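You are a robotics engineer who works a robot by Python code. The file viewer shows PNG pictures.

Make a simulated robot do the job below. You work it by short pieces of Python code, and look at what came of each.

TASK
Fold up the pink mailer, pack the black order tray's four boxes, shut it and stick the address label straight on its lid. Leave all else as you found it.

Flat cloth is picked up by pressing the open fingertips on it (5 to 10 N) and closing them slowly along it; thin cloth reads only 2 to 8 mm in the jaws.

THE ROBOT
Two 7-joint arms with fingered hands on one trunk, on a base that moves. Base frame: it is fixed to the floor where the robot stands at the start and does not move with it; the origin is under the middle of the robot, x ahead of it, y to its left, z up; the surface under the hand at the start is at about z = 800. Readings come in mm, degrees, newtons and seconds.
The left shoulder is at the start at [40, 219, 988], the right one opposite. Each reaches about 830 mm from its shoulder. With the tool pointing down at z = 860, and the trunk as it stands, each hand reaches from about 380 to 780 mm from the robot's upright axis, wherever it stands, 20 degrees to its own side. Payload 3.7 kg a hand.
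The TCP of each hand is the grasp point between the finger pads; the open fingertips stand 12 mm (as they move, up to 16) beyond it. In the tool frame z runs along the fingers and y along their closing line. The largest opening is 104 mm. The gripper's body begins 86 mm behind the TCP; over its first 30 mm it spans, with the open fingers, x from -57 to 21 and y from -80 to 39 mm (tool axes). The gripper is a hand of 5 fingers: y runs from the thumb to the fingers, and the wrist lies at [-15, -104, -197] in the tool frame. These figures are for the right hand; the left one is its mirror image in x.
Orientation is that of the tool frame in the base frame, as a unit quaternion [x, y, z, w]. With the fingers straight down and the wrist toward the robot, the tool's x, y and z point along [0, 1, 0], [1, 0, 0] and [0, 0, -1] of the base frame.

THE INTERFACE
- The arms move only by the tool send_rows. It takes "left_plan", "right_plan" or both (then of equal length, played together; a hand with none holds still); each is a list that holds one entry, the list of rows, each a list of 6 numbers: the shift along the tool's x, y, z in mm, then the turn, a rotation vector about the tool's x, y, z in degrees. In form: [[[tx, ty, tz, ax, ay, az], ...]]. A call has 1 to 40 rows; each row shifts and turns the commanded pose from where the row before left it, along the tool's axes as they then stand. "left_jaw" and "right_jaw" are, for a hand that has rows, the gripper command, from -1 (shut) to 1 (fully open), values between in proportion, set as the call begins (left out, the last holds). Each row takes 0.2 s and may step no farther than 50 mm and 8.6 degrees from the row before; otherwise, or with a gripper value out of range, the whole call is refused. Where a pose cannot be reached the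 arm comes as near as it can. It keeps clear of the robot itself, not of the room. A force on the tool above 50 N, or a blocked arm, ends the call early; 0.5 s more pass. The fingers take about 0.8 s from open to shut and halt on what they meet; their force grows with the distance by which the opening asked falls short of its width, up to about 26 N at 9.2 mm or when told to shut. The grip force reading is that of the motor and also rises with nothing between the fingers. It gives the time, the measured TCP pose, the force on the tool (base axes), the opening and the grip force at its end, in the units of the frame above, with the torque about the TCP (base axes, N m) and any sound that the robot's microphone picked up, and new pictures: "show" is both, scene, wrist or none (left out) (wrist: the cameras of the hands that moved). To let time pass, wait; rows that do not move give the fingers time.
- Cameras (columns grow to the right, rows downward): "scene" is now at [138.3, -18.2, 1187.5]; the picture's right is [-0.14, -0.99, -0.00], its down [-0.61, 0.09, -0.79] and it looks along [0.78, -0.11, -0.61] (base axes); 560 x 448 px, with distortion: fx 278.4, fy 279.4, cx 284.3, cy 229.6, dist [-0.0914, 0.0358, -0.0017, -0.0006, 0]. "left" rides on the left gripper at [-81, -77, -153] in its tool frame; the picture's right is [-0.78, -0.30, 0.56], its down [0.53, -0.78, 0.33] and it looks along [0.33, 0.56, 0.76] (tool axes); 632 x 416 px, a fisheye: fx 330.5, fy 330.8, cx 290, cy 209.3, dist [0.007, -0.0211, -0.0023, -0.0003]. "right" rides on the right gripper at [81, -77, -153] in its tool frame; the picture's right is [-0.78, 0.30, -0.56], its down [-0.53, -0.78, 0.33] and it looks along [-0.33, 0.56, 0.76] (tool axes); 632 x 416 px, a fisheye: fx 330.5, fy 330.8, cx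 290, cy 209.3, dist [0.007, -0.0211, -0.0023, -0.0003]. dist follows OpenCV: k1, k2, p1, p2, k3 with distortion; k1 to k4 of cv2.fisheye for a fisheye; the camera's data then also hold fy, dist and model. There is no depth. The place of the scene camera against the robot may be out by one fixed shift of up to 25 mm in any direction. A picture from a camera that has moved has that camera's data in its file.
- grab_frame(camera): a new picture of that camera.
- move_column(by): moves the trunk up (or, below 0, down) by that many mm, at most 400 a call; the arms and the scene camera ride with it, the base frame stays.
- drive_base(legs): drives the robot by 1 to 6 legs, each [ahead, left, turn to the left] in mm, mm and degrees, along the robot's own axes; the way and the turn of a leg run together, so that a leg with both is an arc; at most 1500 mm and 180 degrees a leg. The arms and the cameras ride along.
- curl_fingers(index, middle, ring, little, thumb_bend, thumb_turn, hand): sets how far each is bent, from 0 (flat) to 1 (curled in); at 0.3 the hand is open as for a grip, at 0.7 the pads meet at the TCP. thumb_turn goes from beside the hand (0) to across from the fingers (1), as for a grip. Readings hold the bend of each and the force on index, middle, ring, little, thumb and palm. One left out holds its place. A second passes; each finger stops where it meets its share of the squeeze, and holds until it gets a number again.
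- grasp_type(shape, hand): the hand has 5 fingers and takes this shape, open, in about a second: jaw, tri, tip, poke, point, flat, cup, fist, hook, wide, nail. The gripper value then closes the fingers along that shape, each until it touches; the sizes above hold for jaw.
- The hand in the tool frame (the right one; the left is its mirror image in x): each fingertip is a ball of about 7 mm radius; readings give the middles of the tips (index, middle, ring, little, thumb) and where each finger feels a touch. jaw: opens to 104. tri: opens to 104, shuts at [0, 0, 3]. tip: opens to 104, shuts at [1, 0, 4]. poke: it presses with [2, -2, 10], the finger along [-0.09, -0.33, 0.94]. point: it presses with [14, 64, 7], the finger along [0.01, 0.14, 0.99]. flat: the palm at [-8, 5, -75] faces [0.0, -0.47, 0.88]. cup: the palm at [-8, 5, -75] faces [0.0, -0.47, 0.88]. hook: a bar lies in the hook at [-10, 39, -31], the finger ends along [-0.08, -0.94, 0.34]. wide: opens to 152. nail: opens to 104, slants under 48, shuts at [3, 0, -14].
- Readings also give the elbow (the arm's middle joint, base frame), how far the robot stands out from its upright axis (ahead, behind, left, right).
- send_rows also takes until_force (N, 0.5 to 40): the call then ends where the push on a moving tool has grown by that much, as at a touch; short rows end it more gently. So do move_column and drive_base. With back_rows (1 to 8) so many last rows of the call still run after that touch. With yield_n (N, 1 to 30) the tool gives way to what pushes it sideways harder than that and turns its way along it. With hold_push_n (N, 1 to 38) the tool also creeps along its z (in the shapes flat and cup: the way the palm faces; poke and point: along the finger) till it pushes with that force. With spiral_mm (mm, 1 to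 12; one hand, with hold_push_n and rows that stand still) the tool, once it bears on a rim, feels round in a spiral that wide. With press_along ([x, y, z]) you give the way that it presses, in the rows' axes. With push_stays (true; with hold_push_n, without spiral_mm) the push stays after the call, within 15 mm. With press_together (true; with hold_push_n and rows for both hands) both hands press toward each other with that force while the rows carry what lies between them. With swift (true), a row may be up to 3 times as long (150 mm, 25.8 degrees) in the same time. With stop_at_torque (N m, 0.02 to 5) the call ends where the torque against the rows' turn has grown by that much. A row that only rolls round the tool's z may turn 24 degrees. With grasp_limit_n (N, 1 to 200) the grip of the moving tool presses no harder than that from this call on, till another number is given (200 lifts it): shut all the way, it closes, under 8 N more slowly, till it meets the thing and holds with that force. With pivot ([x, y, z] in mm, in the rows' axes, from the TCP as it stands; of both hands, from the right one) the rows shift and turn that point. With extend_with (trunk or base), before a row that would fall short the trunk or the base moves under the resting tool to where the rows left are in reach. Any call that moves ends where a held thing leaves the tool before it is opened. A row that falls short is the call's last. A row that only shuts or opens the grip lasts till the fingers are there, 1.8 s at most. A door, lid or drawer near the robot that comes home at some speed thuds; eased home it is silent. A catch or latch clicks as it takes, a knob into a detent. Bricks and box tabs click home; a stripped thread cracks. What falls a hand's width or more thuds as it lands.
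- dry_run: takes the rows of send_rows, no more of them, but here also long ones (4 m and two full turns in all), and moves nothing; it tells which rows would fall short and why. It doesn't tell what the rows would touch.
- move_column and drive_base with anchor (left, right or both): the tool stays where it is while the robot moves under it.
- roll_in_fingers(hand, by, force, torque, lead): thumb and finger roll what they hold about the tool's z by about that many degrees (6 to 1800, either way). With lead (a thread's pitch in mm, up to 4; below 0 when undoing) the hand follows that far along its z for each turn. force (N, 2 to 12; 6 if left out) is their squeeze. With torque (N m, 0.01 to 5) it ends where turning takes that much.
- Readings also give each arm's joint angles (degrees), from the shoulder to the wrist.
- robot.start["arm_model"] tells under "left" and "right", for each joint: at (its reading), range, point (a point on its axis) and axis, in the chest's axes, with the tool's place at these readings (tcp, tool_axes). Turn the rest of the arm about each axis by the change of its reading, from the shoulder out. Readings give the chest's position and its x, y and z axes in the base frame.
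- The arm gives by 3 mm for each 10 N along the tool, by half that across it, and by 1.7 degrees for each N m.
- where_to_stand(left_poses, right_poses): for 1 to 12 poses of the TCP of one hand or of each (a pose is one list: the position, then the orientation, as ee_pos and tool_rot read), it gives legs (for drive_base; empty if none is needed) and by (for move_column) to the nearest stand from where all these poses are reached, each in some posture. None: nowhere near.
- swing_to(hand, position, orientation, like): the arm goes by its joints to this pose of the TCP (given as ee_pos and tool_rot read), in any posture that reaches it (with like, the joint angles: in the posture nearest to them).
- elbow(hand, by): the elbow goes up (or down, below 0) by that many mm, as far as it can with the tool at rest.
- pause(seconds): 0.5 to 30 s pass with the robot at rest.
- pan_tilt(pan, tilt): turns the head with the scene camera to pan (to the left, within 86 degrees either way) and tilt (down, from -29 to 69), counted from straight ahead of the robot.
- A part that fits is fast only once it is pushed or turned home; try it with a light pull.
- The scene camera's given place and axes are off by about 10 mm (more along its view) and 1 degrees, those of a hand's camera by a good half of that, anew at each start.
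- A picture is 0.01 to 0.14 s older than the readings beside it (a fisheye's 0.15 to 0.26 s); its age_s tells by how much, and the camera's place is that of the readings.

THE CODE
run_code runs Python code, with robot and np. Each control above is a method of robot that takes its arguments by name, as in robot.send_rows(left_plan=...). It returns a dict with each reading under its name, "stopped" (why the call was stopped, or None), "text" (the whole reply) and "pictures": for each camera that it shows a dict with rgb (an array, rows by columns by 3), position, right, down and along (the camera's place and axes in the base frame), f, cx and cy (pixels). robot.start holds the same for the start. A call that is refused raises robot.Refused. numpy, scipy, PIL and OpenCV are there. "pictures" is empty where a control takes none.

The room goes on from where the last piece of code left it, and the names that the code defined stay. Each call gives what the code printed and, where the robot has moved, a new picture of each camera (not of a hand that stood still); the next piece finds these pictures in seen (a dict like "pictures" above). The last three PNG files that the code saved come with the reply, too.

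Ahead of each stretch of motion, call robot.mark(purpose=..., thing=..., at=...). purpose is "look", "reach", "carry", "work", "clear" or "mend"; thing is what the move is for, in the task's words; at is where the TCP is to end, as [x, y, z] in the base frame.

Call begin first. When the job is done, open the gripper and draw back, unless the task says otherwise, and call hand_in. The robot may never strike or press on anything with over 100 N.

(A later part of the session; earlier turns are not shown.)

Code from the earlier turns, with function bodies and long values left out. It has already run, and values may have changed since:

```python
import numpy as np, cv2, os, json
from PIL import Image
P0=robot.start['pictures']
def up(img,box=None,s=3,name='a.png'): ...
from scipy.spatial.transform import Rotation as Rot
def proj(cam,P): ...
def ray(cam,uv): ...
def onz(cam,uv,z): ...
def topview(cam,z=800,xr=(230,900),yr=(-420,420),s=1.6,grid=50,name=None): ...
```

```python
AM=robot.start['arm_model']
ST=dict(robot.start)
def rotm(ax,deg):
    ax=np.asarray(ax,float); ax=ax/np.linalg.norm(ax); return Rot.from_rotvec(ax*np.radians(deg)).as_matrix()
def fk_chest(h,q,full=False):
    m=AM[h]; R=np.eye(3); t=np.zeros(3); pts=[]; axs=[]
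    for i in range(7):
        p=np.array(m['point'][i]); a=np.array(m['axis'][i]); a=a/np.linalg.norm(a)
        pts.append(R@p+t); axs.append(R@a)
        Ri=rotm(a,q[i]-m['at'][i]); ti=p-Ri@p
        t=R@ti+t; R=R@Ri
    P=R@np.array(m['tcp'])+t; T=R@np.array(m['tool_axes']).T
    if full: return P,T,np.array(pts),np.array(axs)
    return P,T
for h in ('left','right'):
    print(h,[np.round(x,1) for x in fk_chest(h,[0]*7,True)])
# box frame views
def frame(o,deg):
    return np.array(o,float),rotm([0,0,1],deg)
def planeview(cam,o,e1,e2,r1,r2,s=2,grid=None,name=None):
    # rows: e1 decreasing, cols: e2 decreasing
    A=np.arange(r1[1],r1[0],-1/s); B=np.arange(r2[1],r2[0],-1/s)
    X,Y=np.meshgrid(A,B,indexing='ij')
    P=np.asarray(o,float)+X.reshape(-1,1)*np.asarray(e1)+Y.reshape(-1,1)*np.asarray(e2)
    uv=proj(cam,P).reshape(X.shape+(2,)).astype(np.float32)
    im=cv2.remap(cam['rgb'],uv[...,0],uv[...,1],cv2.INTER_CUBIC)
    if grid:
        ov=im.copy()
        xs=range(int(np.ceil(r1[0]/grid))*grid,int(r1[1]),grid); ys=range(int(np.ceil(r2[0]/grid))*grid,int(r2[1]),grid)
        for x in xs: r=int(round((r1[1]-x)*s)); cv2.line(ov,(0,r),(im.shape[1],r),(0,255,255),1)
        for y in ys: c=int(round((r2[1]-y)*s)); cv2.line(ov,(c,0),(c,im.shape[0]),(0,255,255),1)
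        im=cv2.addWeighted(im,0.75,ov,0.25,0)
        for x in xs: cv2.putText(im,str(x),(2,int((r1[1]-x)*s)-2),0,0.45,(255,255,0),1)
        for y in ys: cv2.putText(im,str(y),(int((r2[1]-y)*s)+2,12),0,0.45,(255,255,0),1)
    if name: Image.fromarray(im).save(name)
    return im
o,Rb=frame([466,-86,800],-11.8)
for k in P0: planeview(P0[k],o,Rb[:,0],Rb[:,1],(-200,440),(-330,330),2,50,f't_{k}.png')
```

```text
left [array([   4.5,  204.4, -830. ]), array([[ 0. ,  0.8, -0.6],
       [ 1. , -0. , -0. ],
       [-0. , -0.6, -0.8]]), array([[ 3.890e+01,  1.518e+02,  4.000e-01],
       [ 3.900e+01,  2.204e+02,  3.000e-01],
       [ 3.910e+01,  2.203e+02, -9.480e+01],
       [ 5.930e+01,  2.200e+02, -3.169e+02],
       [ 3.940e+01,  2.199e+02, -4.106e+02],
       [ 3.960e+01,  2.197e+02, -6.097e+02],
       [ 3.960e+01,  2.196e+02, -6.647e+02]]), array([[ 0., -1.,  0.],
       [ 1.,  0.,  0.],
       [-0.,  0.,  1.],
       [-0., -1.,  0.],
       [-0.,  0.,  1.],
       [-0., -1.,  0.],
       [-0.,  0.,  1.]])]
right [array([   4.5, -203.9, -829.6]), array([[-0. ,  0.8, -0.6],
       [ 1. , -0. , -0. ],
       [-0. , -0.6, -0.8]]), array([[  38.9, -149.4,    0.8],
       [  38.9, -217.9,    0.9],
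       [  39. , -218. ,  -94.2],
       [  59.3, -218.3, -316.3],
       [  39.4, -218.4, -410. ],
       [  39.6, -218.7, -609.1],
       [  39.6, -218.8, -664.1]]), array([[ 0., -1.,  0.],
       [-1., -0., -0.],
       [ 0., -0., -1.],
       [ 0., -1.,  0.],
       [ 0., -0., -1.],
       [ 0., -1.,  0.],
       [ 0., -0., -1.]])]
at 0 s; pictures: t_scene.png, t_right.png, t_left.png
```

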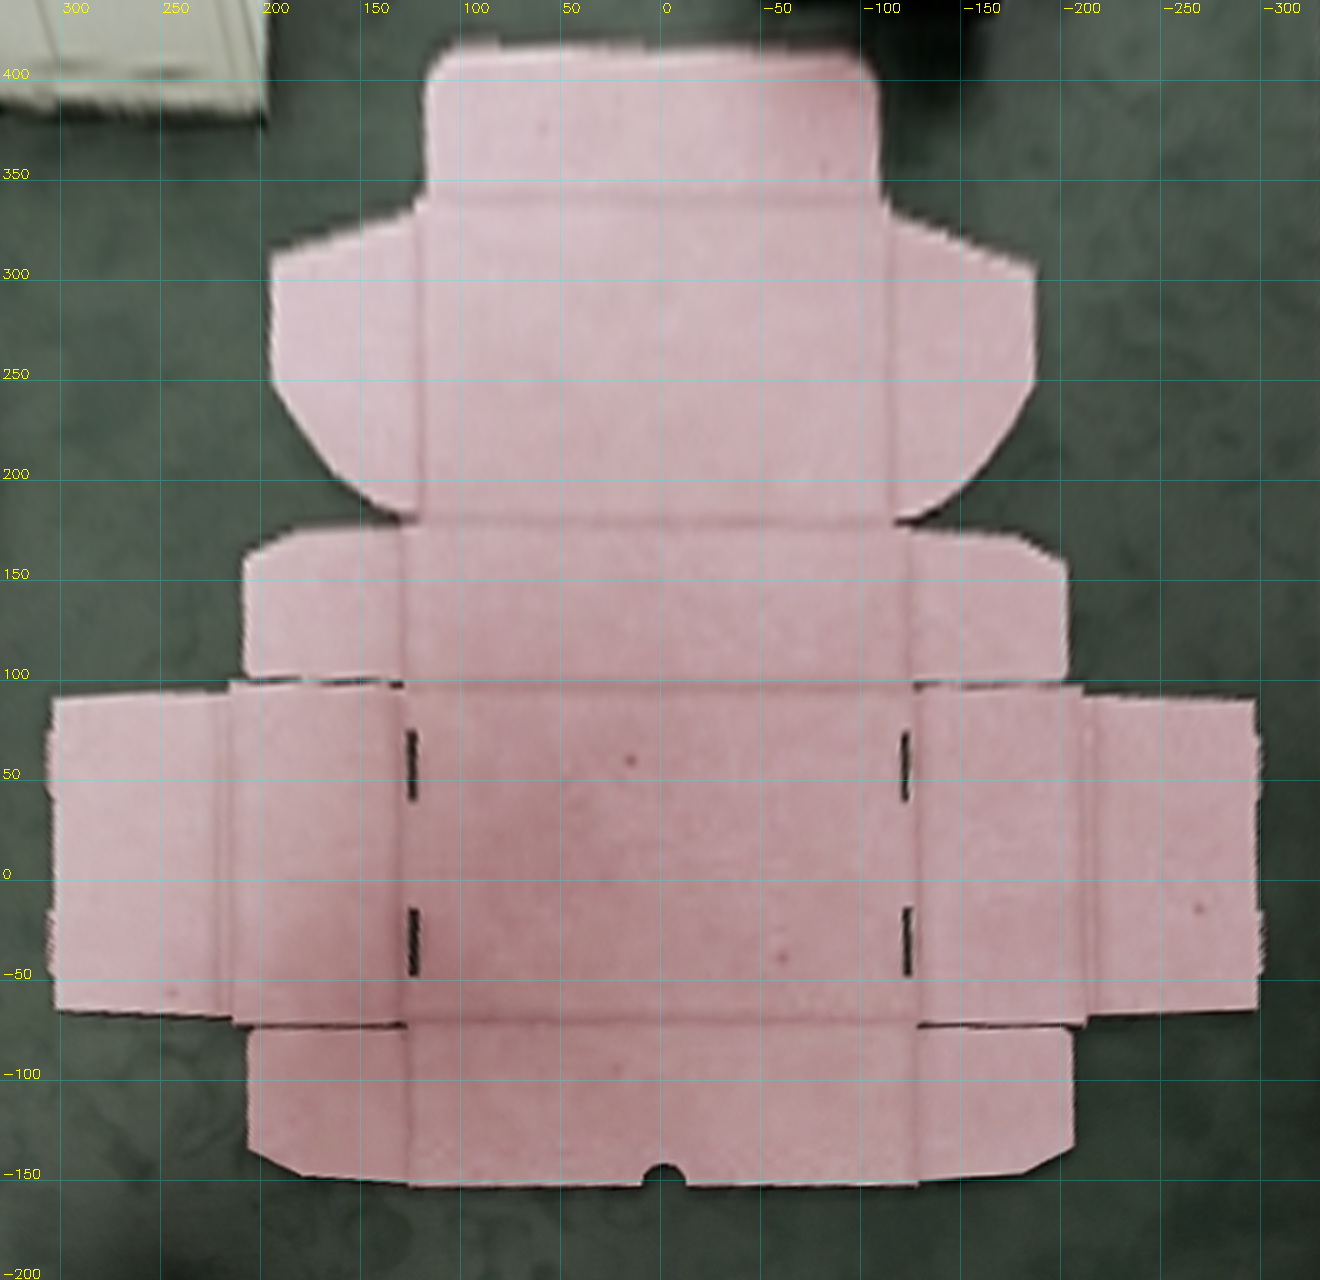

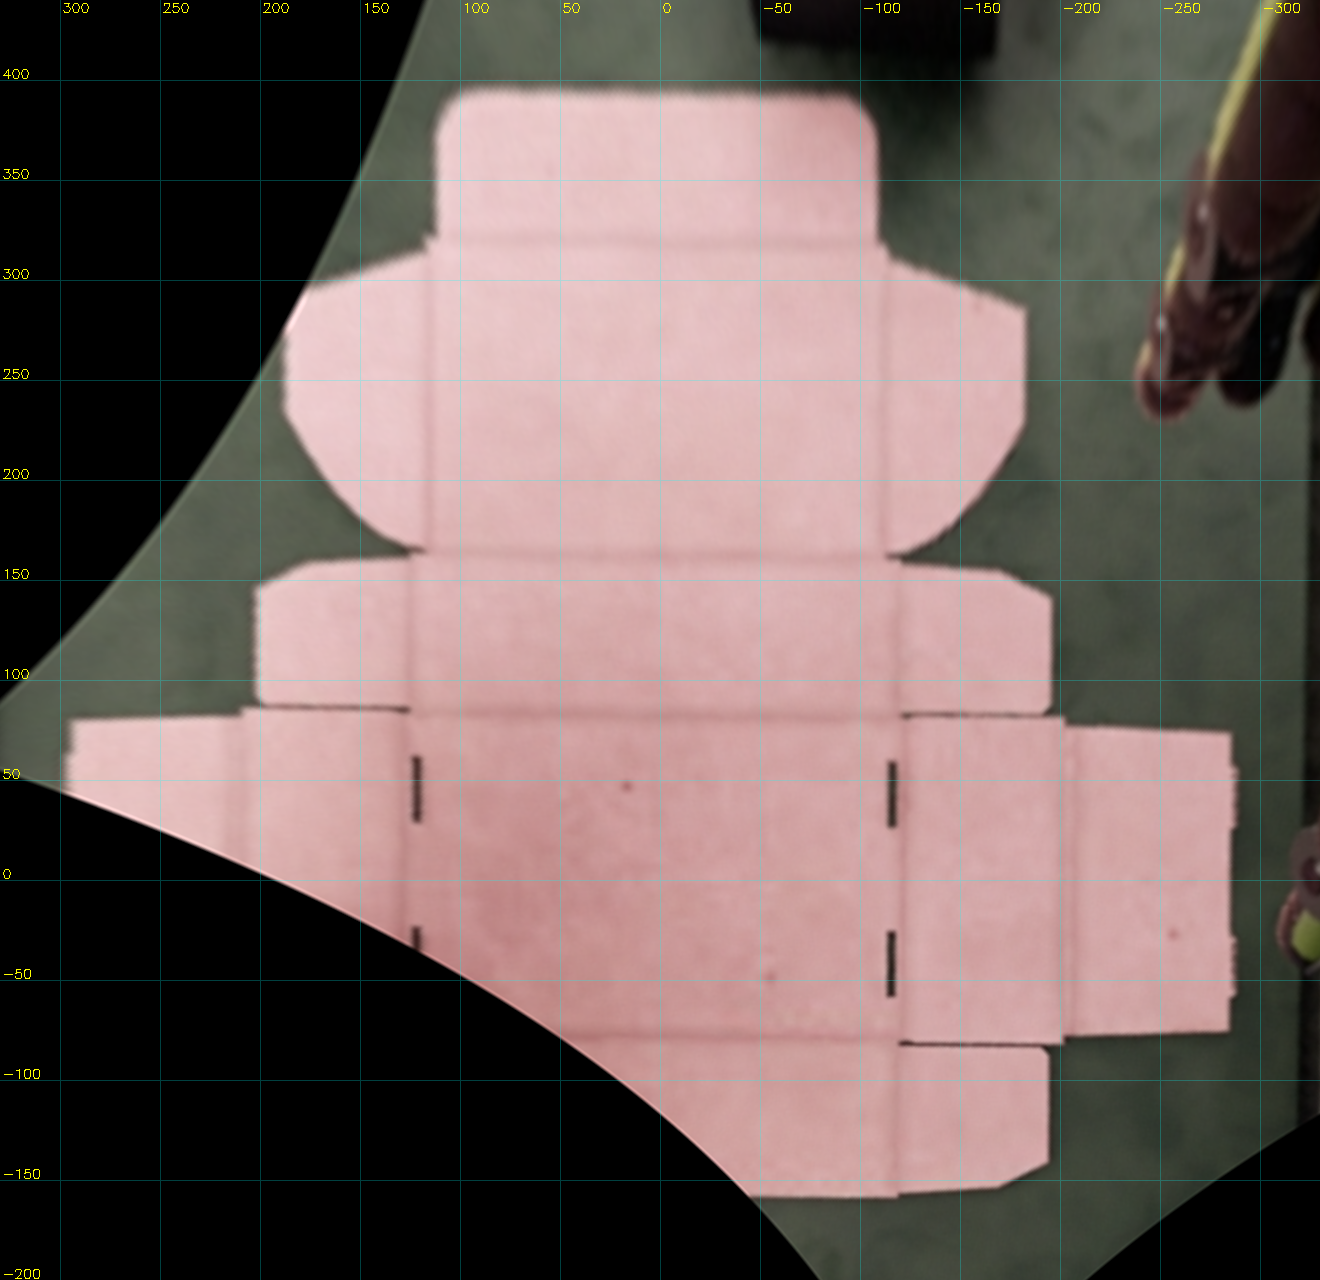

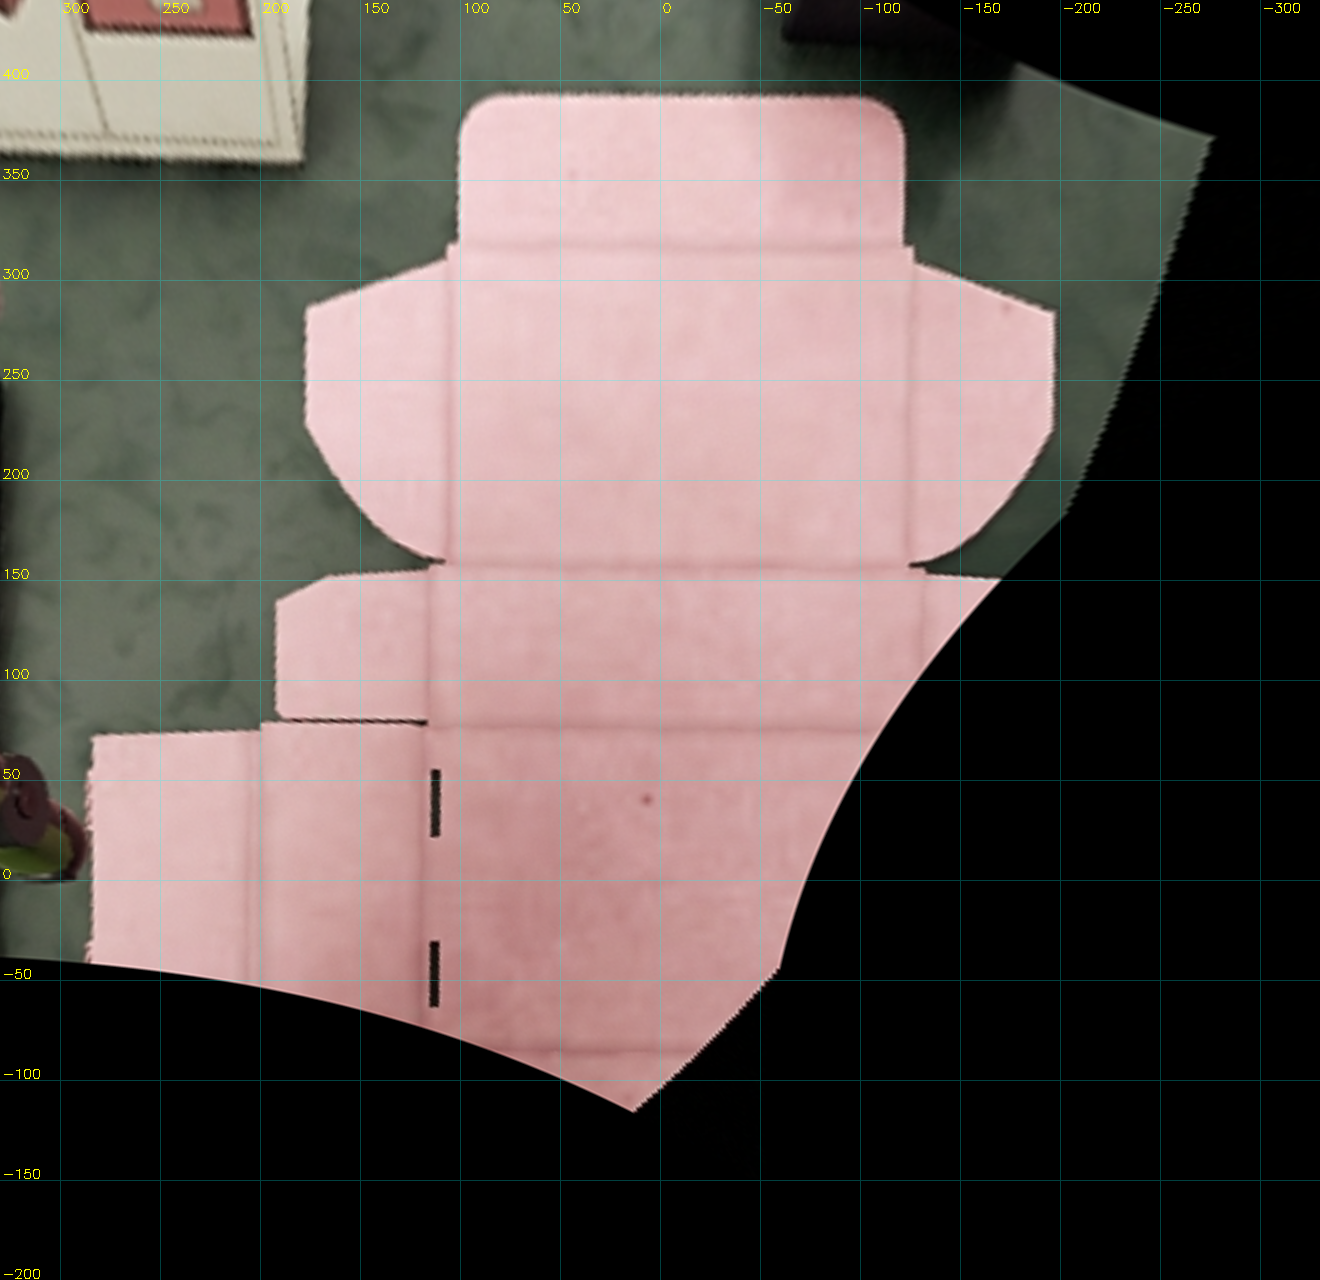

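```python
from scipy.optimize import least_squares
LO=np.array([r[0] for r in AM['right']['range']]); HI=np.array([r[1] for r in AM['right']['range']])
def ik_chest(h,P,T,q0,qpref=None,it=60,wl=1.0):
    q=np.array(q0,float)
    for k in range(it):
        p,t,pts,axs=fk_chest(h,q,True)
        e=np.r_[(P-p)/300.,Rot.from_matrix(T@t.T).as_rotvec()]
        J=np.vstack([np.cross(axs,p-pts).T/300.,axs.T])
        Ji=J.T@np.linalg.inv(J@J.T+1e-4*np.eye(6))
        mid=(LO+HI)/2; hw=(HI-LO)/2
        g=-((q-mid)/hw)**5*0.3*wl
        if qpref is not None: g=g+np.radians(np.array(qpref)-q)*0.1
        dq=Ji@e+(np.eye(7)-Ji@J)@g*(1 if k<it-8 else 0)
        n=np.abs(dq).max()
        if n>0.3: dq*=0.3/n
        q=np.clip(q+np.degrees(dq),LO,HI)
    p,t,pts,axs=fk_chest(h,q,True)
    return q,np.linalg.norm(P-p),np.degrees(np.linalg.norm(Rot.from_matrix(T@t.T).as_rotvec())),pts
def toolR(ydir_deg,tilt=0,roll=0):
    # tool down, tool y heading ydir (deg from +a, ccw), tilt>0: tool z leans toward its heading; roll about heading
    R0=np.array([[0,1,0],[1,0,0],[0,0,-1.]]).T
    return rotm([0,0,1],ydir_deg)@rotm([1,0,0],roll)@rotm([0,1,0],-tilt)@R0
print(toolR(0,45))
TH=np.array([0,-60,2.])
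tests={'front45':([-160,-30,7],toolR(0,45),TH),'front45y':([-160,-30,7],toolR(25,45),TH),'front0':([-60,-30,70],toolR(0,0),TH),
 'side45':([0,-290,7],toolR(90,45),TH),'side30':([0,-290,7],toolR(90,30),TH),'side0':([0,-125,40],toolR(90,0),np.zeros(3)),'side-25':([0,-125,40],toolR(90,-25),np.zeros(3)),
 'earF45':([-120,-200,7],toolR(90,45),TH),'earB45':([120,-200,7],toolR(90,45),TH),'dust45':([260,-186,7],toolR(90,45),TH),
 'pin':([0,-40,0],toolR(20,0),np.zeros(3)),'far':([394,-40,0],toolR(0,0),np.array([0,60,0.]))}
for dist in (474,540):
  for lift in (0,120,220):
    print('dist',dist,'lift',lift)
    for k,(p,R,tip) in tests.items():
        P=np.array(p,float)+[dist,0,800-987-lift]-R@tip
        q,e,ea,pts=ik_chest('right',P,R,[20,70,20,100,90,-50,40])
        print('  %-9s'%k,np.round(q).astype(int),'err %.0f %.0f'%(e,ea),'margin %.0f'%np.minimum(q-LO,HI-q).min(),'elbow',np.round(pts[3]+[0,0,987+lift]))
```

```text
[[ 0.          0.70710678  0.70710678]
 [ 1.          0.          0.        ]
 [ 0.          0.70710678 -0.70710678]]
dist 474 lift 0
  front45   [  0  -4 -59 144 -59 -81  25] err 18 3 margin 0 elbow [  50. -181.  672.]
  front45y  [ 10  18 -48 144 -19 -75  28] err 81 11 margin 0 elbow [ 104. -301.  688.]
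  front0    [109  25 -96 110  70 -83  87] err 0 0 margin 32 elbow [ 319. -334. 1082.]
  side45    [ 42  42 -12  72 126 -97 -70] err 0 0 margin 18 elbow [ 212. -429.  825.]
  side30    [ 49  49 -26  79 122 -91 -67] err 0 0 margin 24 elbow [ 213. -451.  860.]
  side0     [ 79  42 -65  92 107 -80 -42] err 0 0 margin 35 elbow [ 282. -418.  950.]
  side-25   [ 98  32 -88  89 103 -86 -33] err 0 0 margin 29 elbow [ 315. -370. 1028.]
  earF45    [ 16  40   3 113 122 -82 -53] err 0 0 margin 31 elbow [ 125. -425.  763.]
  earB45    [ 67  21 -21  34 111 -98 -82] err 0 0 margin 17 elbow [ 320. -328.  889.]
  dust45    [  82   13  -22    7  104 -100  -93] err 116 0 margin 5 elbow [ 349. -283.  964.]
  pin       [ 86  33 -84 114  56 -77  63] err 0 0 margin 30 elbow [ 315. -375.  973.]
  far       [ 84  -4 -70  24  47 -60  31] err 84 4 margin 19 elbow [ 353. -178.  961.]
dist 474 lift 120
  front45   [-10  13 -57 134 -67 -66  55] err 0 0 margin 10 elbow [  -3. -271.  797.]
  front45y  [-15  21 -41 139 -31 -39  33] err 0 0 margin 5 elbow [ -23. -317.  812.]
  front0    [ 86  25 -93 112  48 -86  89] err 0 0 margin 29 elbow [ 333. -336. 1087.]
  side45    [ 35  38 -15  61 122 -98 -88] err 0 0 margin 17 elbow [ 200. -412.  914.]
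  side30    [ 38  44 -25  71 116 -89 -82] err 0 0 margin 26 elbow [ 197. -432.  934.]
  side0     [ 61  41 -61  91  96 -74 -49] err 0 0 margin 41 elbow [ 264. -413.  997.]
  side-25   [ 81  33 -85  90  89 -80 -33] err 0 0 margin 35 elbow [ 314. -372. 1066.]
  earF45    [  6  38  -3 103 119 -82 -74] err 0 0 margin 33 elbow [  84. -411.  859.]
  earB45    [  70   15  -14    2   96 -102 -109] err 11 0 margin 0 elbow [ 336. -294. 1024.]
  dust45    [ 67  15 -17  19 104 -99 -95] err 145 1 margin 16 elbow [ 330. -296. 1007.]
  pin       [ 58  31 -73 110  34 -76  55] err 0 0 margin 34 elbow [ 282. -364.  964.]
  far       [ 74  -3 -78  24  46 -50  38] err 98 4 margin 20 elbow [ 343. -181. 1025.]
dist 474 lift 220
  front45   [-14  16 -54 117 -79 -57  77] err 0 0 margin 27 elbow [ -23. -287.  904.]
  front45y  [-29   7 -27 122 -14 -11   8] err 0 0 margin 22 elbow [ -98. -249.  923.]
  front0    [ 57  24 -78 106  25 -87  77] err 0 0 margin 28 elbow [ 292. -328. 1050.]
  side45    [  38   32  -18   38  115 -102 -106] err 0 0 margin 13 elbow [ 222. -379. 1004.]
  side30    [ 34  37 -25  56 111 -90 -97] err 0 0 margin 25 elbow [ 201. -401. 1004.]
  side0     [ 48  36 -56  84  88 -70 -58] err 0 0 margin 45 elbow [ 245. -392. 1039.]
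  side-25   [ 66  30 -80  84  77 -76 -38] err 0 0 margin 39 elbow [ 300. -359. 1094.]
  earF45    [  4  33  -8  88 116 -84 -91] err 0 0 margin 31 elbow [  77. -389.  943.]
  earB45    [  62   14  -15    2   98 -101 -117] err 50 1 margin 0 elbow [ 321. -292. 1082.]
  dust45    [  60   15  -15   19  103  -98 -101] err 178 2 margin 17 elbow [ 315. -294. 1071.]
  pin       [ 36  24 -60 100  19 -69  42] err 0 0 margin 44 elbow [ 220. -334.  974.]
  far       [ 66  -3 -90  23  45 -40  49] err 131 5 margin 20 elbow [ 327. -183. 1079.]
dist 540 lift 0
  front45   [ 13  -1 -49 139 -46 -83  30] err 0 0 margin 5 elbow [ 124. -200.  682.]
  front45y  [ 26  25 -48 144  -9 -72  41] err 0 0 margin 0 elbow [ 181. -338.  730.]
  front0    [103  22 -92  95  67 -82  75] err 0 0 margin 33 elbow [ 333. -319. 1054.]
  side45    [  59   35  -21   47  121 -102  -79] err 0 0 margin 13 elbow [ 273. -396.  868.]
  side30    [ 63  40 -34  56 119 -96 -75] err 0 0 margin 19 elbow [ 270. -412.  889.]
  side0     [ 82  33 -65  71 106 -84 -52] err 0 0 margin 31 elbow [ 313. -375.  958.]
  side-25   [ 96  24 -87  68 102 -89 -45] err 0 0 margin 26 elbow [ 335. -327. 1023.]
  earF45    [ 29  38  -6  98 120 -84 -57] err 0 0 margin 31 elbow [ 179. -411.  778.]
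  earB45    [  75   17  -17   19  103 -101  -88] err 52 1 margin 14 elbow [ 338. -306.  928.]
  dust45    [  85   12  -21    2  104 -101  -92] err 184 2 margin 0 elbow [ 351. -279.  981.]
  pin       [ 83  29 -79  99  57 -74  51] err 0 0 margin 41 elbow [ 325. -353.  957.]
  far       [ 83  -5 -72  19  44 -59  30] err 157 9 margin 17 elbow [ 351. -169.  955.]
dist 540 lift 120
  front45   [  1  12 -52 127 -56 -66  54] err 0 0 margin 17 elbow [  59. -267.  794.]
  front45y  [ -1  21 -40 131 -21 -41  34] err 0 0 margin 13 elbow [  48. -319.  807.]
  front0    [ 81  23 -86  97  46 -82  76] err 0 0 margin 33 elbow [ 336. -321. 1064.]
  side45    [  56   29  -20   27  113 -106  -99] err 0 0 margin 9 elbow [ 283. -366.  968.]
  side30    [ 54  35 -32  46 112 -95 -90] err 0 0 margin 20 elbow [ 264. -389.  963.]
  side0     [ 66  32 -61  71  97 -78 -59] err 0 0 margin 37 elbow [ 299. -369. 1006.]
  side-25   [ 81  24 -83  69  90 -82 -46] err 0 0 margin 33 elbow [ 334. -329. 1064.]
  earF45    [ 20  35 -10  88 117 -85 -76] err 0 0 margin 30 elbow [ 147. -396.  868.]
  earB45    [  65   17  -16   20  102 -100  -97] err 77 1 margin 15 elbow [ 323. -305.  994.]
  dust45    [ 75  12 -19   6 105 -99 -98] err 203 3 margin 4 elbow [ 344. -280. 1044.]
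  pin       [ 60  26 -70  95  38 -71  45] err 0 0 margin 44 elbow [ 296. -340.  967.]
  far       [ 73  -5 -81  19  45 -49  37] err 174 8 margin 17 elbow [ 341. -171. 1020.]
dist 540 lift 220
  front45   [ -5  13 -50 111 -69 -54  74] err 0 0 margin 33 elbow [  25. -274.  895.]
  front45y  [-15  10 -29 115 -17 -16  19] err 0 0 margin 29 elbow [ -23. -263.  900.]
  front0    [ 59  20 -74  92  27 -80  68] err 0 0 margin 35 elbow [ 303. -306. 1055.]
  side45    [  60   23  -13    2   96 -109 -121] err 33 1 margin 0 elbow [ 302. -340. 1078.]
  side30    [  59   22  -20   11   92  -99 -116] err 0 0 margin 9 elbow [ 303. -330. 1071.]
  side0     [ 55  26 -56  62  90 -74 -69] err 0 0 margin 41 elbow [ 285. -344. 1052.]
  side-25   [ 68  21 -77  63  79 -77 -51] err 0 0 margin 38 elbow [ 322. -311. 1097.]
  earF45    [ 18  30 -13  73 114 -87 -93] err 0 0 margin 28 elbow [ 144. -373.  951.]
  earB45    [  55   17  -15   23  102  -98 -103] err 113 1 margin 17 elbow [ 301. -304. 1049.]
  dust45    [ 62  14 -14  19 105 -97 -98] err 240 5 margin 17 elbow [ 321. -292. 1082.]
  pin       [ 44  20 -61  85  25 -62  37] err 0 0 margin 43 elbow [ 255. -312.  995.]
  far       [ 65  -3 -96  19  49 -40  48] err 210 8 margin 17 elbow [ 325. -179. 1074.]
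at 0 s; pictures: none, as the robot has not moved
```

```python
def pose(r,h):
    return np.array(r[h+'_ee_pos'],float),Rot.from_quat(r[h+'_tool_rot']).as_matrix()
def tipsW(r,h):
    p,R=pose(r,h); return p+np.array(r[h+'_fingertips'])@R.T
def zoom(cam,box,s,pts=None,name='a.png',lines=None,rad=None,gamma=1.0):
    img=cam['rgb']
    if gamma!=1.0: img=(255*(img/255.)**gamma).astype(np.uint8)
    if box is None: box=(0,0,img.shape[1],img.shape[0])
    im=Image.fromarray(img).crop(box); im=np.array(im.resize((int(im.width*s),int(im.height*s)),Image.BICUBIC))
    f=lambda uv:(int(round((uv[0]+0.5-box[0])*s)),int(round((uv[1]+0.5-box[1])*s)))
    if pts is not None:
        for P in np.atleast_2d(pts):
            uv=proj(cam,P)[0]
            if uv[0]<-1000: continue
            cv2.circle(im,f(uv),2,(255,255,0),-1)
            if rad: cv2.circle(im,f(uv),int(rad*cam['f']/np.linalg.norm(P-cam['position'])*s),(255,255,0),1)
    if lines is not None:
        for L,col in lines:
            L=np.asarray(L,float)
            for i in range(len(L)-1):
                uv=proj(cam,np.linspace(L[i],L[i+1],8))
                for j in range(7):
                    if uv[j,0]>-1000 and uv[j+1,0]>-1000: cv2.line(im,f(uv[j]),f(uv[j+1]),col,1,cv2.LINE_AA)
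    if name: Image.fromarray(im).save(name)
    return im
zoom(P0['scene'],(420,50,560,230),7,tipsW(ST,'right'),'a.png',rad=7,gamma=0.6)
zoom(P0['right'],(220,110,520,400),4,tipsW(ST,'right'),'b.png',rad=7,gamma=0.6)
zoom(P0['left'],(60,120,360,410),4,tipsW(ST,'left'),'c.png',rad=7,gamma=0.6)
```

```text
at 0 s; pictures: a.png, b.png, c.png
```

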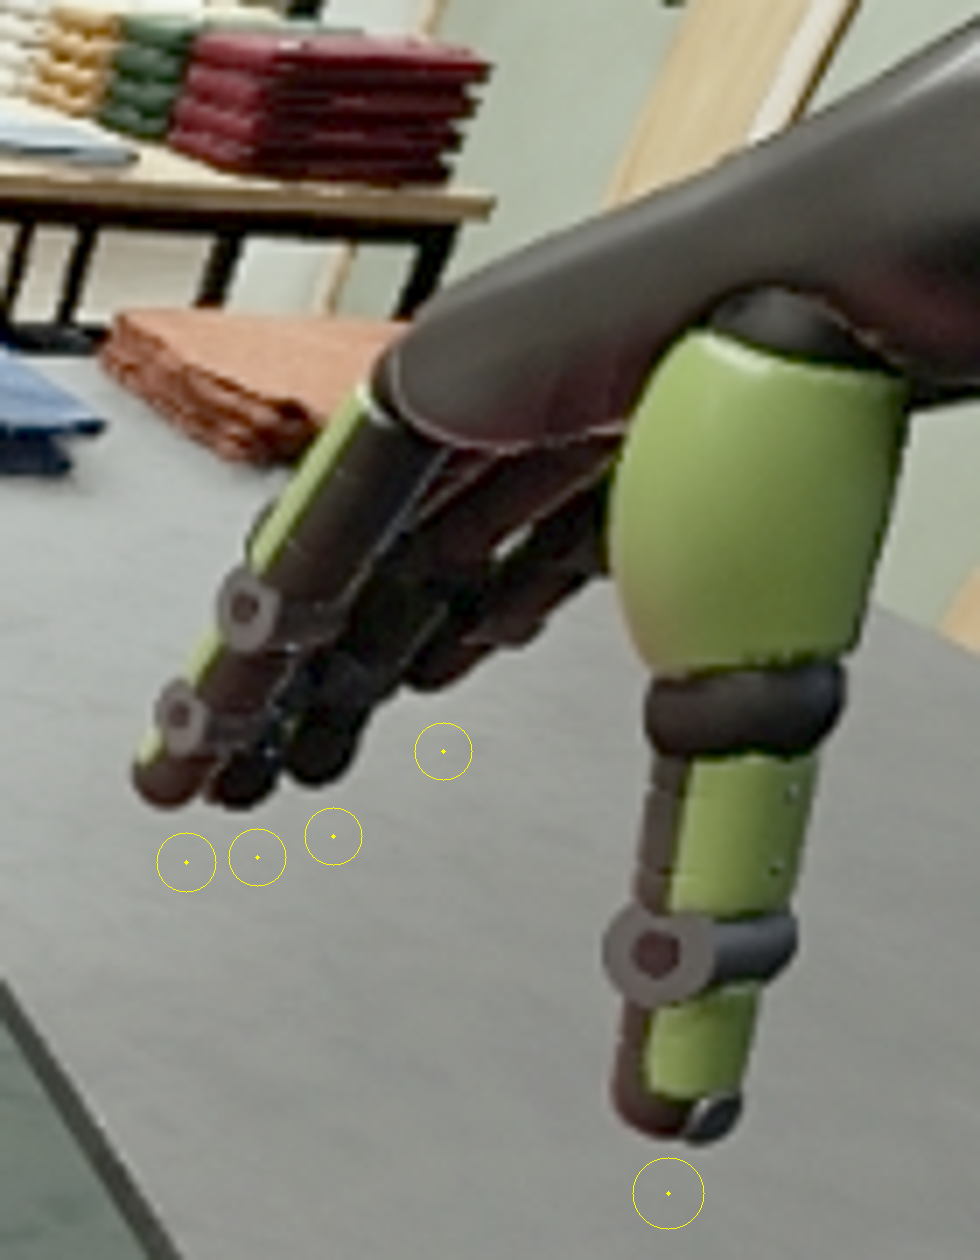

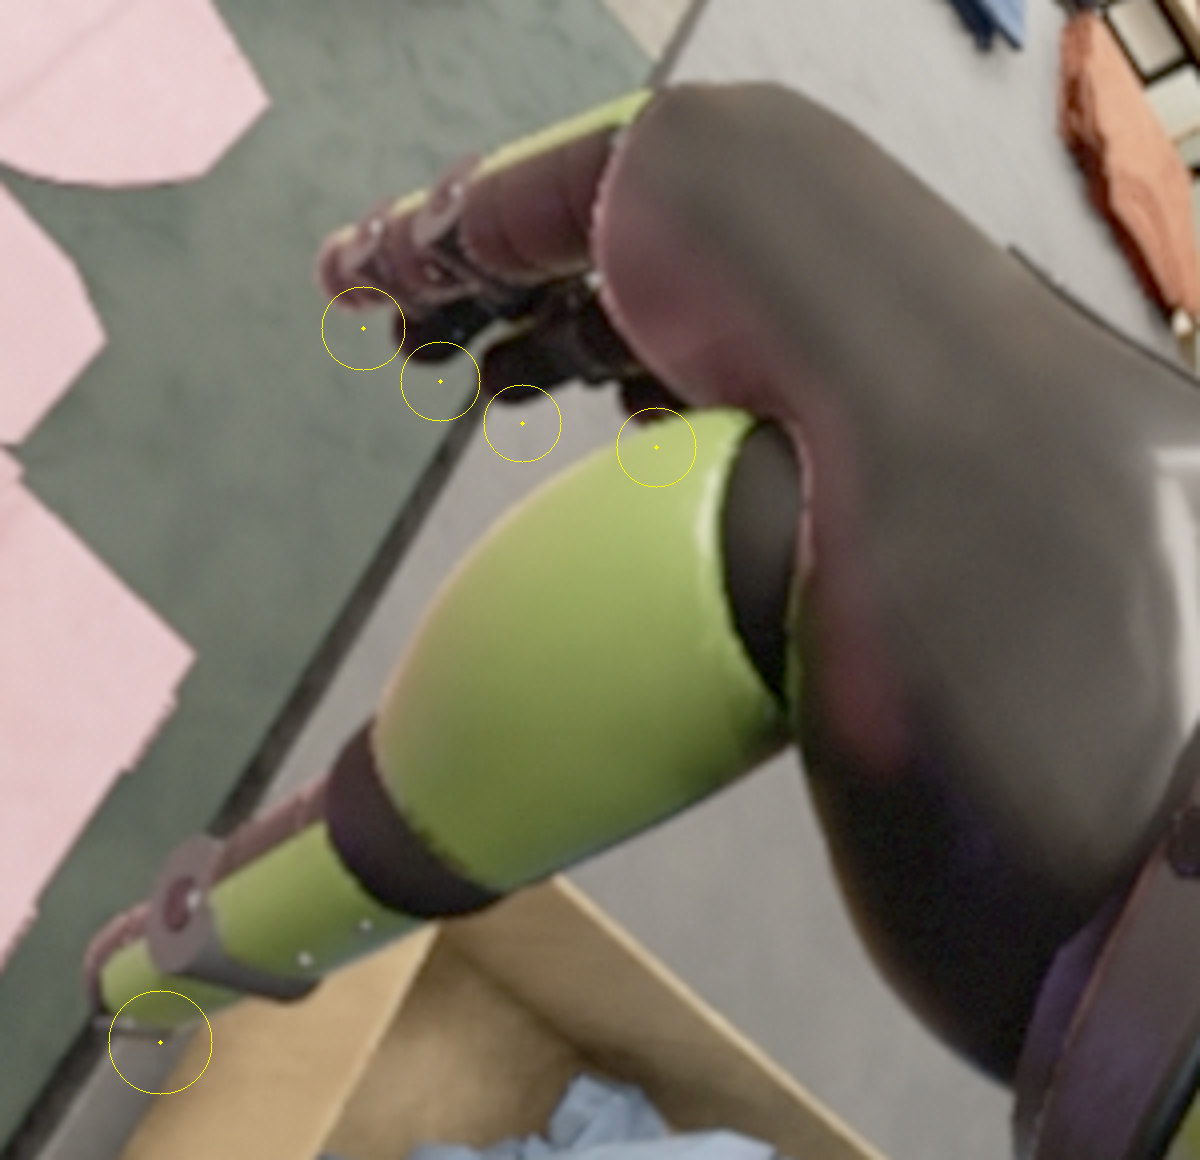

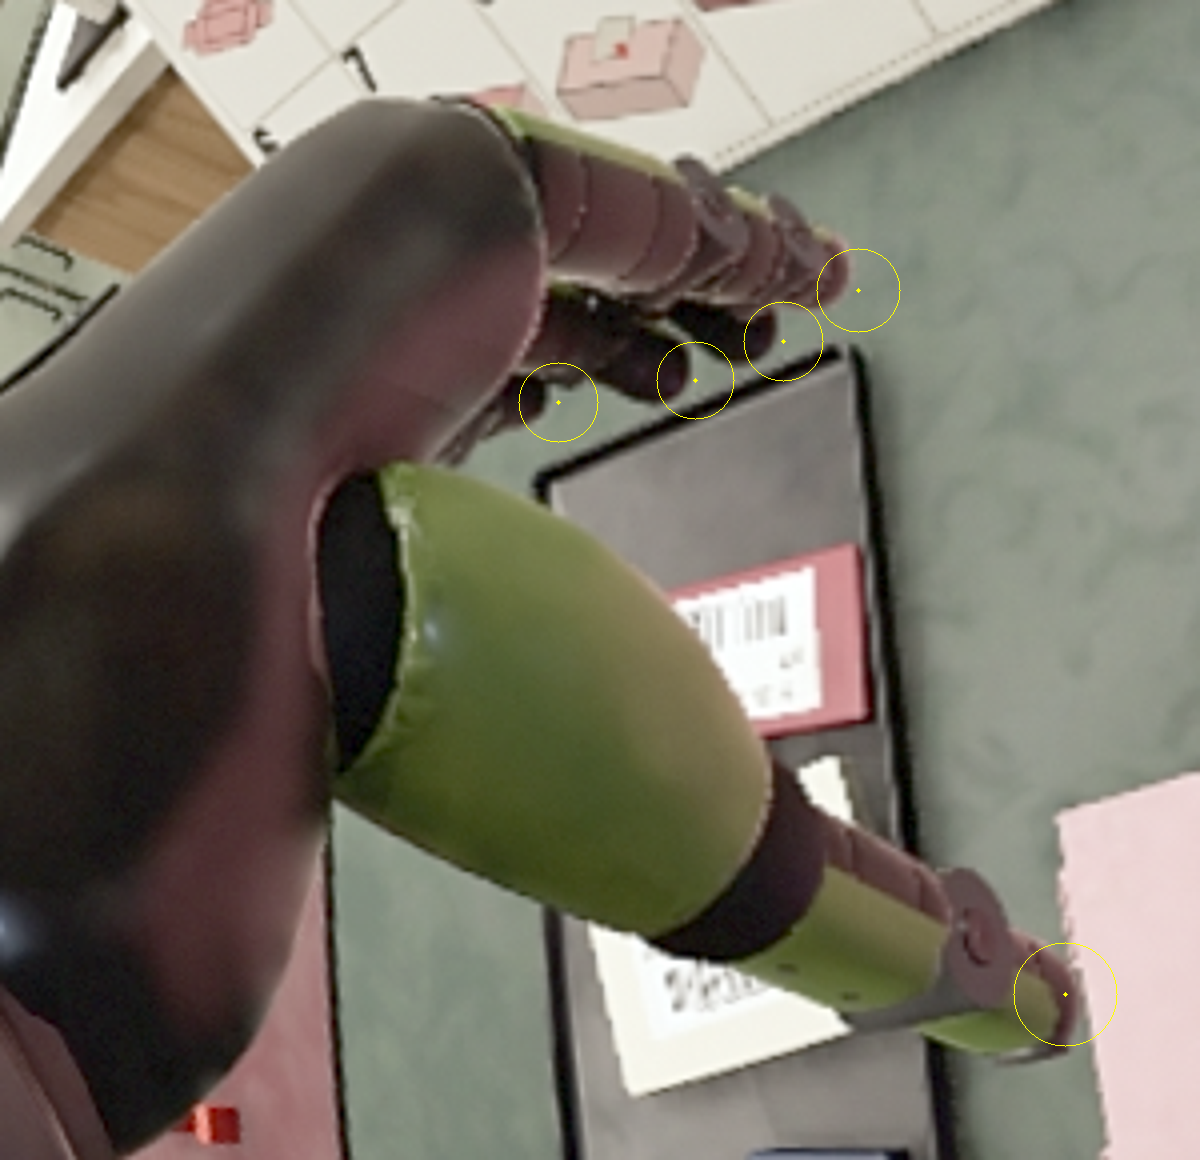

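```python
from scipy.ndimage import map_coordinates, gaussian_filter
CAL={k:np.zeros(6) for k in ('scene','left','right')}   # rotvec(deg) , shift(mm) in camera axes
def cal(cam,k,c=None):
    c=CAL[k] if c is None else c
    M=np.stack([cam['right'],cam['down'],cam['along']],1)
    u,s,vt=np.linalg.svd(M); M=u@vt
    M2=M@Rot.from_rotvec(np.radians(c[:3])).as_matrix()
    o=dict(cam); o['position']=np.array(cam['position'])+M@c[3:6]
    o['right'],o['down'],o['along']=M2.T
    return o
def unz(px,box,s): return np.array([(px[0])/s+box[0]-0.5,(px[1])/s+box[1]-0.5])
tipobs=[]  # (camname, cam, world pt, uv, weight)
def addtips(k,cam,W,pxs,box,s,w=1.0):
    for P,px in zip(W,pxs):
        if px is not None: tipobs.append((k,{a:b for a,b in cam.items() if a!='rgb'},np.array(P),unz(px,box,s),w))
addtips('scene',P0['scene'],tipsW(ST,'right'),[(167,775),(240,778),(316,755),None,(657,1096)],(420,50),7)
addtips('right',P0['right'],tipsW(ST,'right'),[(358,267),(432,323),(515,366),(655,387),(140,965)],(220,110),4,0.6)
addtips('left',P0['left'],tipsW(ST,'left'),[(808,268),(737,322),(650,362),(508,388),(1025,990)],(60,120),4,0.6)
# flat outline, half (a,b)
DIM=dict(Hf=160,Wf=122.5,e1a=157.5,e2a=154,e2b=174,e3a=141,Eb=199,Oa=82,Ob=205,I1a=78,I2a=75,Ib=289,sl=119,s1=26,s2=59,Db=186,d1=231,d2=286,d3=312,Lb=115,Tb=111,Ta=394)
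def segs(d):
    S=[((-d['Hf'],15),(-d['Hf'],d['Wf'])),((-d['e1a'],d['Wf']),(-d['e2a'],d['e2b'])),((-d['e2a'],d['e2b']),(-d['e3a'],d['Eb'])),((-d['e3a'],d['Eb']),(-90,d['Eb'])),
       ((-d['I1a'],d['Ob']),(-d['I2a'],d['Ib'])),((-22,d['Ib']),(22,d['Ib'])),((d['I2a'],d['Ib']),(d['I1a'],d['Ob'])),
       ((90,d['Eb']),(d['e3a'],d['Eb'])),((d['e3a'],d['Eb']),(d['e2a'],d['e2b'])),((d['e2a'],d['e2b']),(d['e1a']-1,d['Wf']+17)),
       ((d['d1'],d['Db']),(d['d2'],d['Db'])),((d['d2'],d['Db']),(d['d3'],d['Lb'])),((325,d['Tb']),(372,d['Tb'])),((d['Ta'],88),(d['Ta'],0))]
    S=np.array(S,float); return np.concatenate([S,(S*[1,-1])[:,::-1]])
def pinkness(img):
    f=img.astype(float); return f.mean(2)
def flatpts(d,pose_,n=8):
    S=segs(d); t=np.linspace(0.15,0.85,n)[None,:,None]
    Q=(S[:,:1]*(1-t)+S[:,1:]*t).reshape(-1,2); T=np.repeat(S[:,1]-S[:,0],n,0); T/=np.linalg.norm(T,axis=1)[:,None]
    R=rotm([0,0,1],pose_[3])
    return np.c_[Q,np.zeros(len(Q))]@R.T+pose_[:3], np.c_[T,np.zeros(len(T))]@R.T
def find_edges(cam,W,T,rng=5,sign=-1,minmag=25,g=None):
    g=pinkness(cam['rgb']) if g is None else g
    uv=proj(cam,W); uv2=proj(cam,W+T); t=uv2-uv; t/=np.linalg.norm(t,axis=1)[:,None]+1e-9
    nrm=np.c_[t[:,1],-t[:,0]]
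    ss=np.arange(-rng,rng+.01,0.25); out=[]
    for i in range(len(W)):
        if not(rng+2<uv[i,0]<g.shape[1]-rng-3 and rng+2<uv[i,1]<g.shape[0]-rng-3): continue
        pr=0
        for o in (-1,0,1):
            p=uv[i]+ss[:,None]*nrm[i]+o*t[i]; pr=pr+map_coordinates(g,[p[:,1],p[:,0]],order=1)/3
        dd=gaussian_filter(pr,2,order=1)*4; dd=np.abs(dd) if sign==0 else dd*sign
        j=np.argmax(dd)
        if dd[j]<minmag or j<2 or j>len(ss)-3: continue
        off=ss[j]+0.25*0.5*(dd[j-1]-dd[j+1])/(dd[j-1]-2*dd[j]+dd[j+1])
        out.append((i,uv[i]+off*nrm[i],nrm[i]))
    return out
# start values from picked slot ends
def fromrect(k,px):
    a=440-px[1]/2; b=330-px[0]/2
    return proj(P0[k],o+Rb@np.array([a,b,0]))[0]
pk={'scene':{(59,1):(412,731),(26,1):(413,801),(-26,1):(413,908),(-59,1):(414,977),(59,-1):(906,731),(26,-1):(906,801),(-26,-1):(907,908),(-59,-1):(908,977)},
    'right':{(59,1):(417,757),(26,1):(417,823),(-26,1):(417,927),(59,-1):(892,761),(26,-1):(892,828),(-26,-1):(891,931),(-59,-1):(891,997)},
    'left':{(59,1):(435,769),(26,1):(435,837),(-26,1):(434,941),(-59,1):(434,1007)}}
slotobs=[(k,key,fromrect(k,px)) for k in pk for key,px in pk[k].items()]
keys=list(DIM); cams=['scene','right','left']
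def unpack(x):
    return {k:x[6*i:6*i+6] for i,k in enumerate(cams)},x[18:22],dict(zip(keys,x[22:]))
x0=np.r_[np.zeros(18),466,-86,802,-11.8,[DIM[k] for k in keys]]
EO={}
def res(x):
    C,bp,d=unpack(x); r=[]
    cc={k:cal(P0[k],k,C[k]) for k in cams}
    R=rotm([0,0,1],bp[3])
    for k,key,uv in slotobs:
        a=np.sign(key[0])*(d['s2'] if abs(key[0])==59 else d['s1'])
        r+=list((proj(cc[k],bp[:3]+R@[a,key[1]*d['sl'],0])[0]-uv)/0.5)
    for k,cam,P,uv,w in tipobs: r+=list((proj(cal(cam,k,C[k]),P)[0]-uv)*w)
    W,T=flatpts(d,bp)
    for k in EO:
        idx=[e[0] for e in EO[k]]; uv=proj(cc[k],W[idx])
        r+=list(((uv-np.array([e[1] for e in EO[k]]))*np.array([e[2] for e in EO[k]])).sum(1)/0.7)
    for k in cams: r+=list(C[k][:3]/(1 if k=='scene' else .6))+list(C[k][3:]/(15 if k=='scene' else 6))
    r+=[(bp[2]-802)/8]+list((x[22:]-x0[22:])/6)
    return np.array(r)
x=least_squares(res,x0).x
for it,rng in enumerate((7,4,3)):
    C,bp,d=unpack(x); W,T=flatpts(d,bp)
    EO={k:find_edges(cal(P0[k],k,C[k]),W,T,rng,0) for k in cams}
    s=least_squares(res,x,loss='soft_l1'); x=s.x
C,bp,d=unpack(x); print({k:np.round(v,2) for k,v in C.items()},np.round(bp,1),{k:round(v,1) for k,v in d.items()},{k:len(v) for k,v in EO.items()},np.sqrt(np.mean(s.fun**2)))
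sd=np.sqrt(np.diag(np.linalg.inv(s.jac.T@s.jac))); print(np.round(sd[:22],2))
CAL.update(C); DIM=d; BP=bp.copy()
R=rotm([0,0,1],bp[3]); LL=[(np.c_[S,[0,0]]@R.T+bp[:3],(0,255,255)) for S in segs(d)]
for k in cams: zoom(cal(P0[k],k),None,2.2,np.r_[tipsW(ST,'right'),tipsW(ST,'left')],f't_{k}.png',LL,rad=7)
```

```text
{'scene': array([ 0.13,  1.15, -0.14, -2.02, 18.12,  7.91]), 'right': array([-0.37,  0.05, -0.48,  1.38,  8.84, -1.79]), 'left': array([-0.71,  0.22,  0.19,  6.27,  0.2 ,  2.67])} [455.8 -92.6 801.9 -12. ] {'Hf': np.float64(157.5), 'Wf': np.float64(122.3), 'e1a': np.float64(155.5), 'e2a': np.float64(152.2), 'e2b': np.float64(170.4), 'e3a': np.float64(139.6), 'Eb': np.float64(195.5), 'Oa': np.float64(82.0), 'Ob': np.float64(205.0), 'I1a': np.float64(76.9), 'I2a': np.float64(73.9), 'Ib': np.float64(284.9), 'sl': np.float64(117.1), 's1': np.float64(25.5), 's2': np.float64(58.3), 'Db': np.float64(181.4), 'd1': np.float64(231.0), 'd2': np.float64(281.6), 'd3': np.float64(306.0), 'Lb': np.float64(113.4), 'Tb': np.float64(107.9), 'Ta': np.float64(384.3)} {'scene': 224, 'right': 161, 'left': 105} 0.2831543188103097
[0.08 0.14 0.1  1.48 1.12 0.91 0.12 0.12 0.12 0.75 0.7  1.02 0.2  0.16
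 0.13 0.98 0.84 1.13 0.87 0.62 1.82 0.14]
at 0 s; pictures: t_scene.png, t_right.png, t_left.png
```

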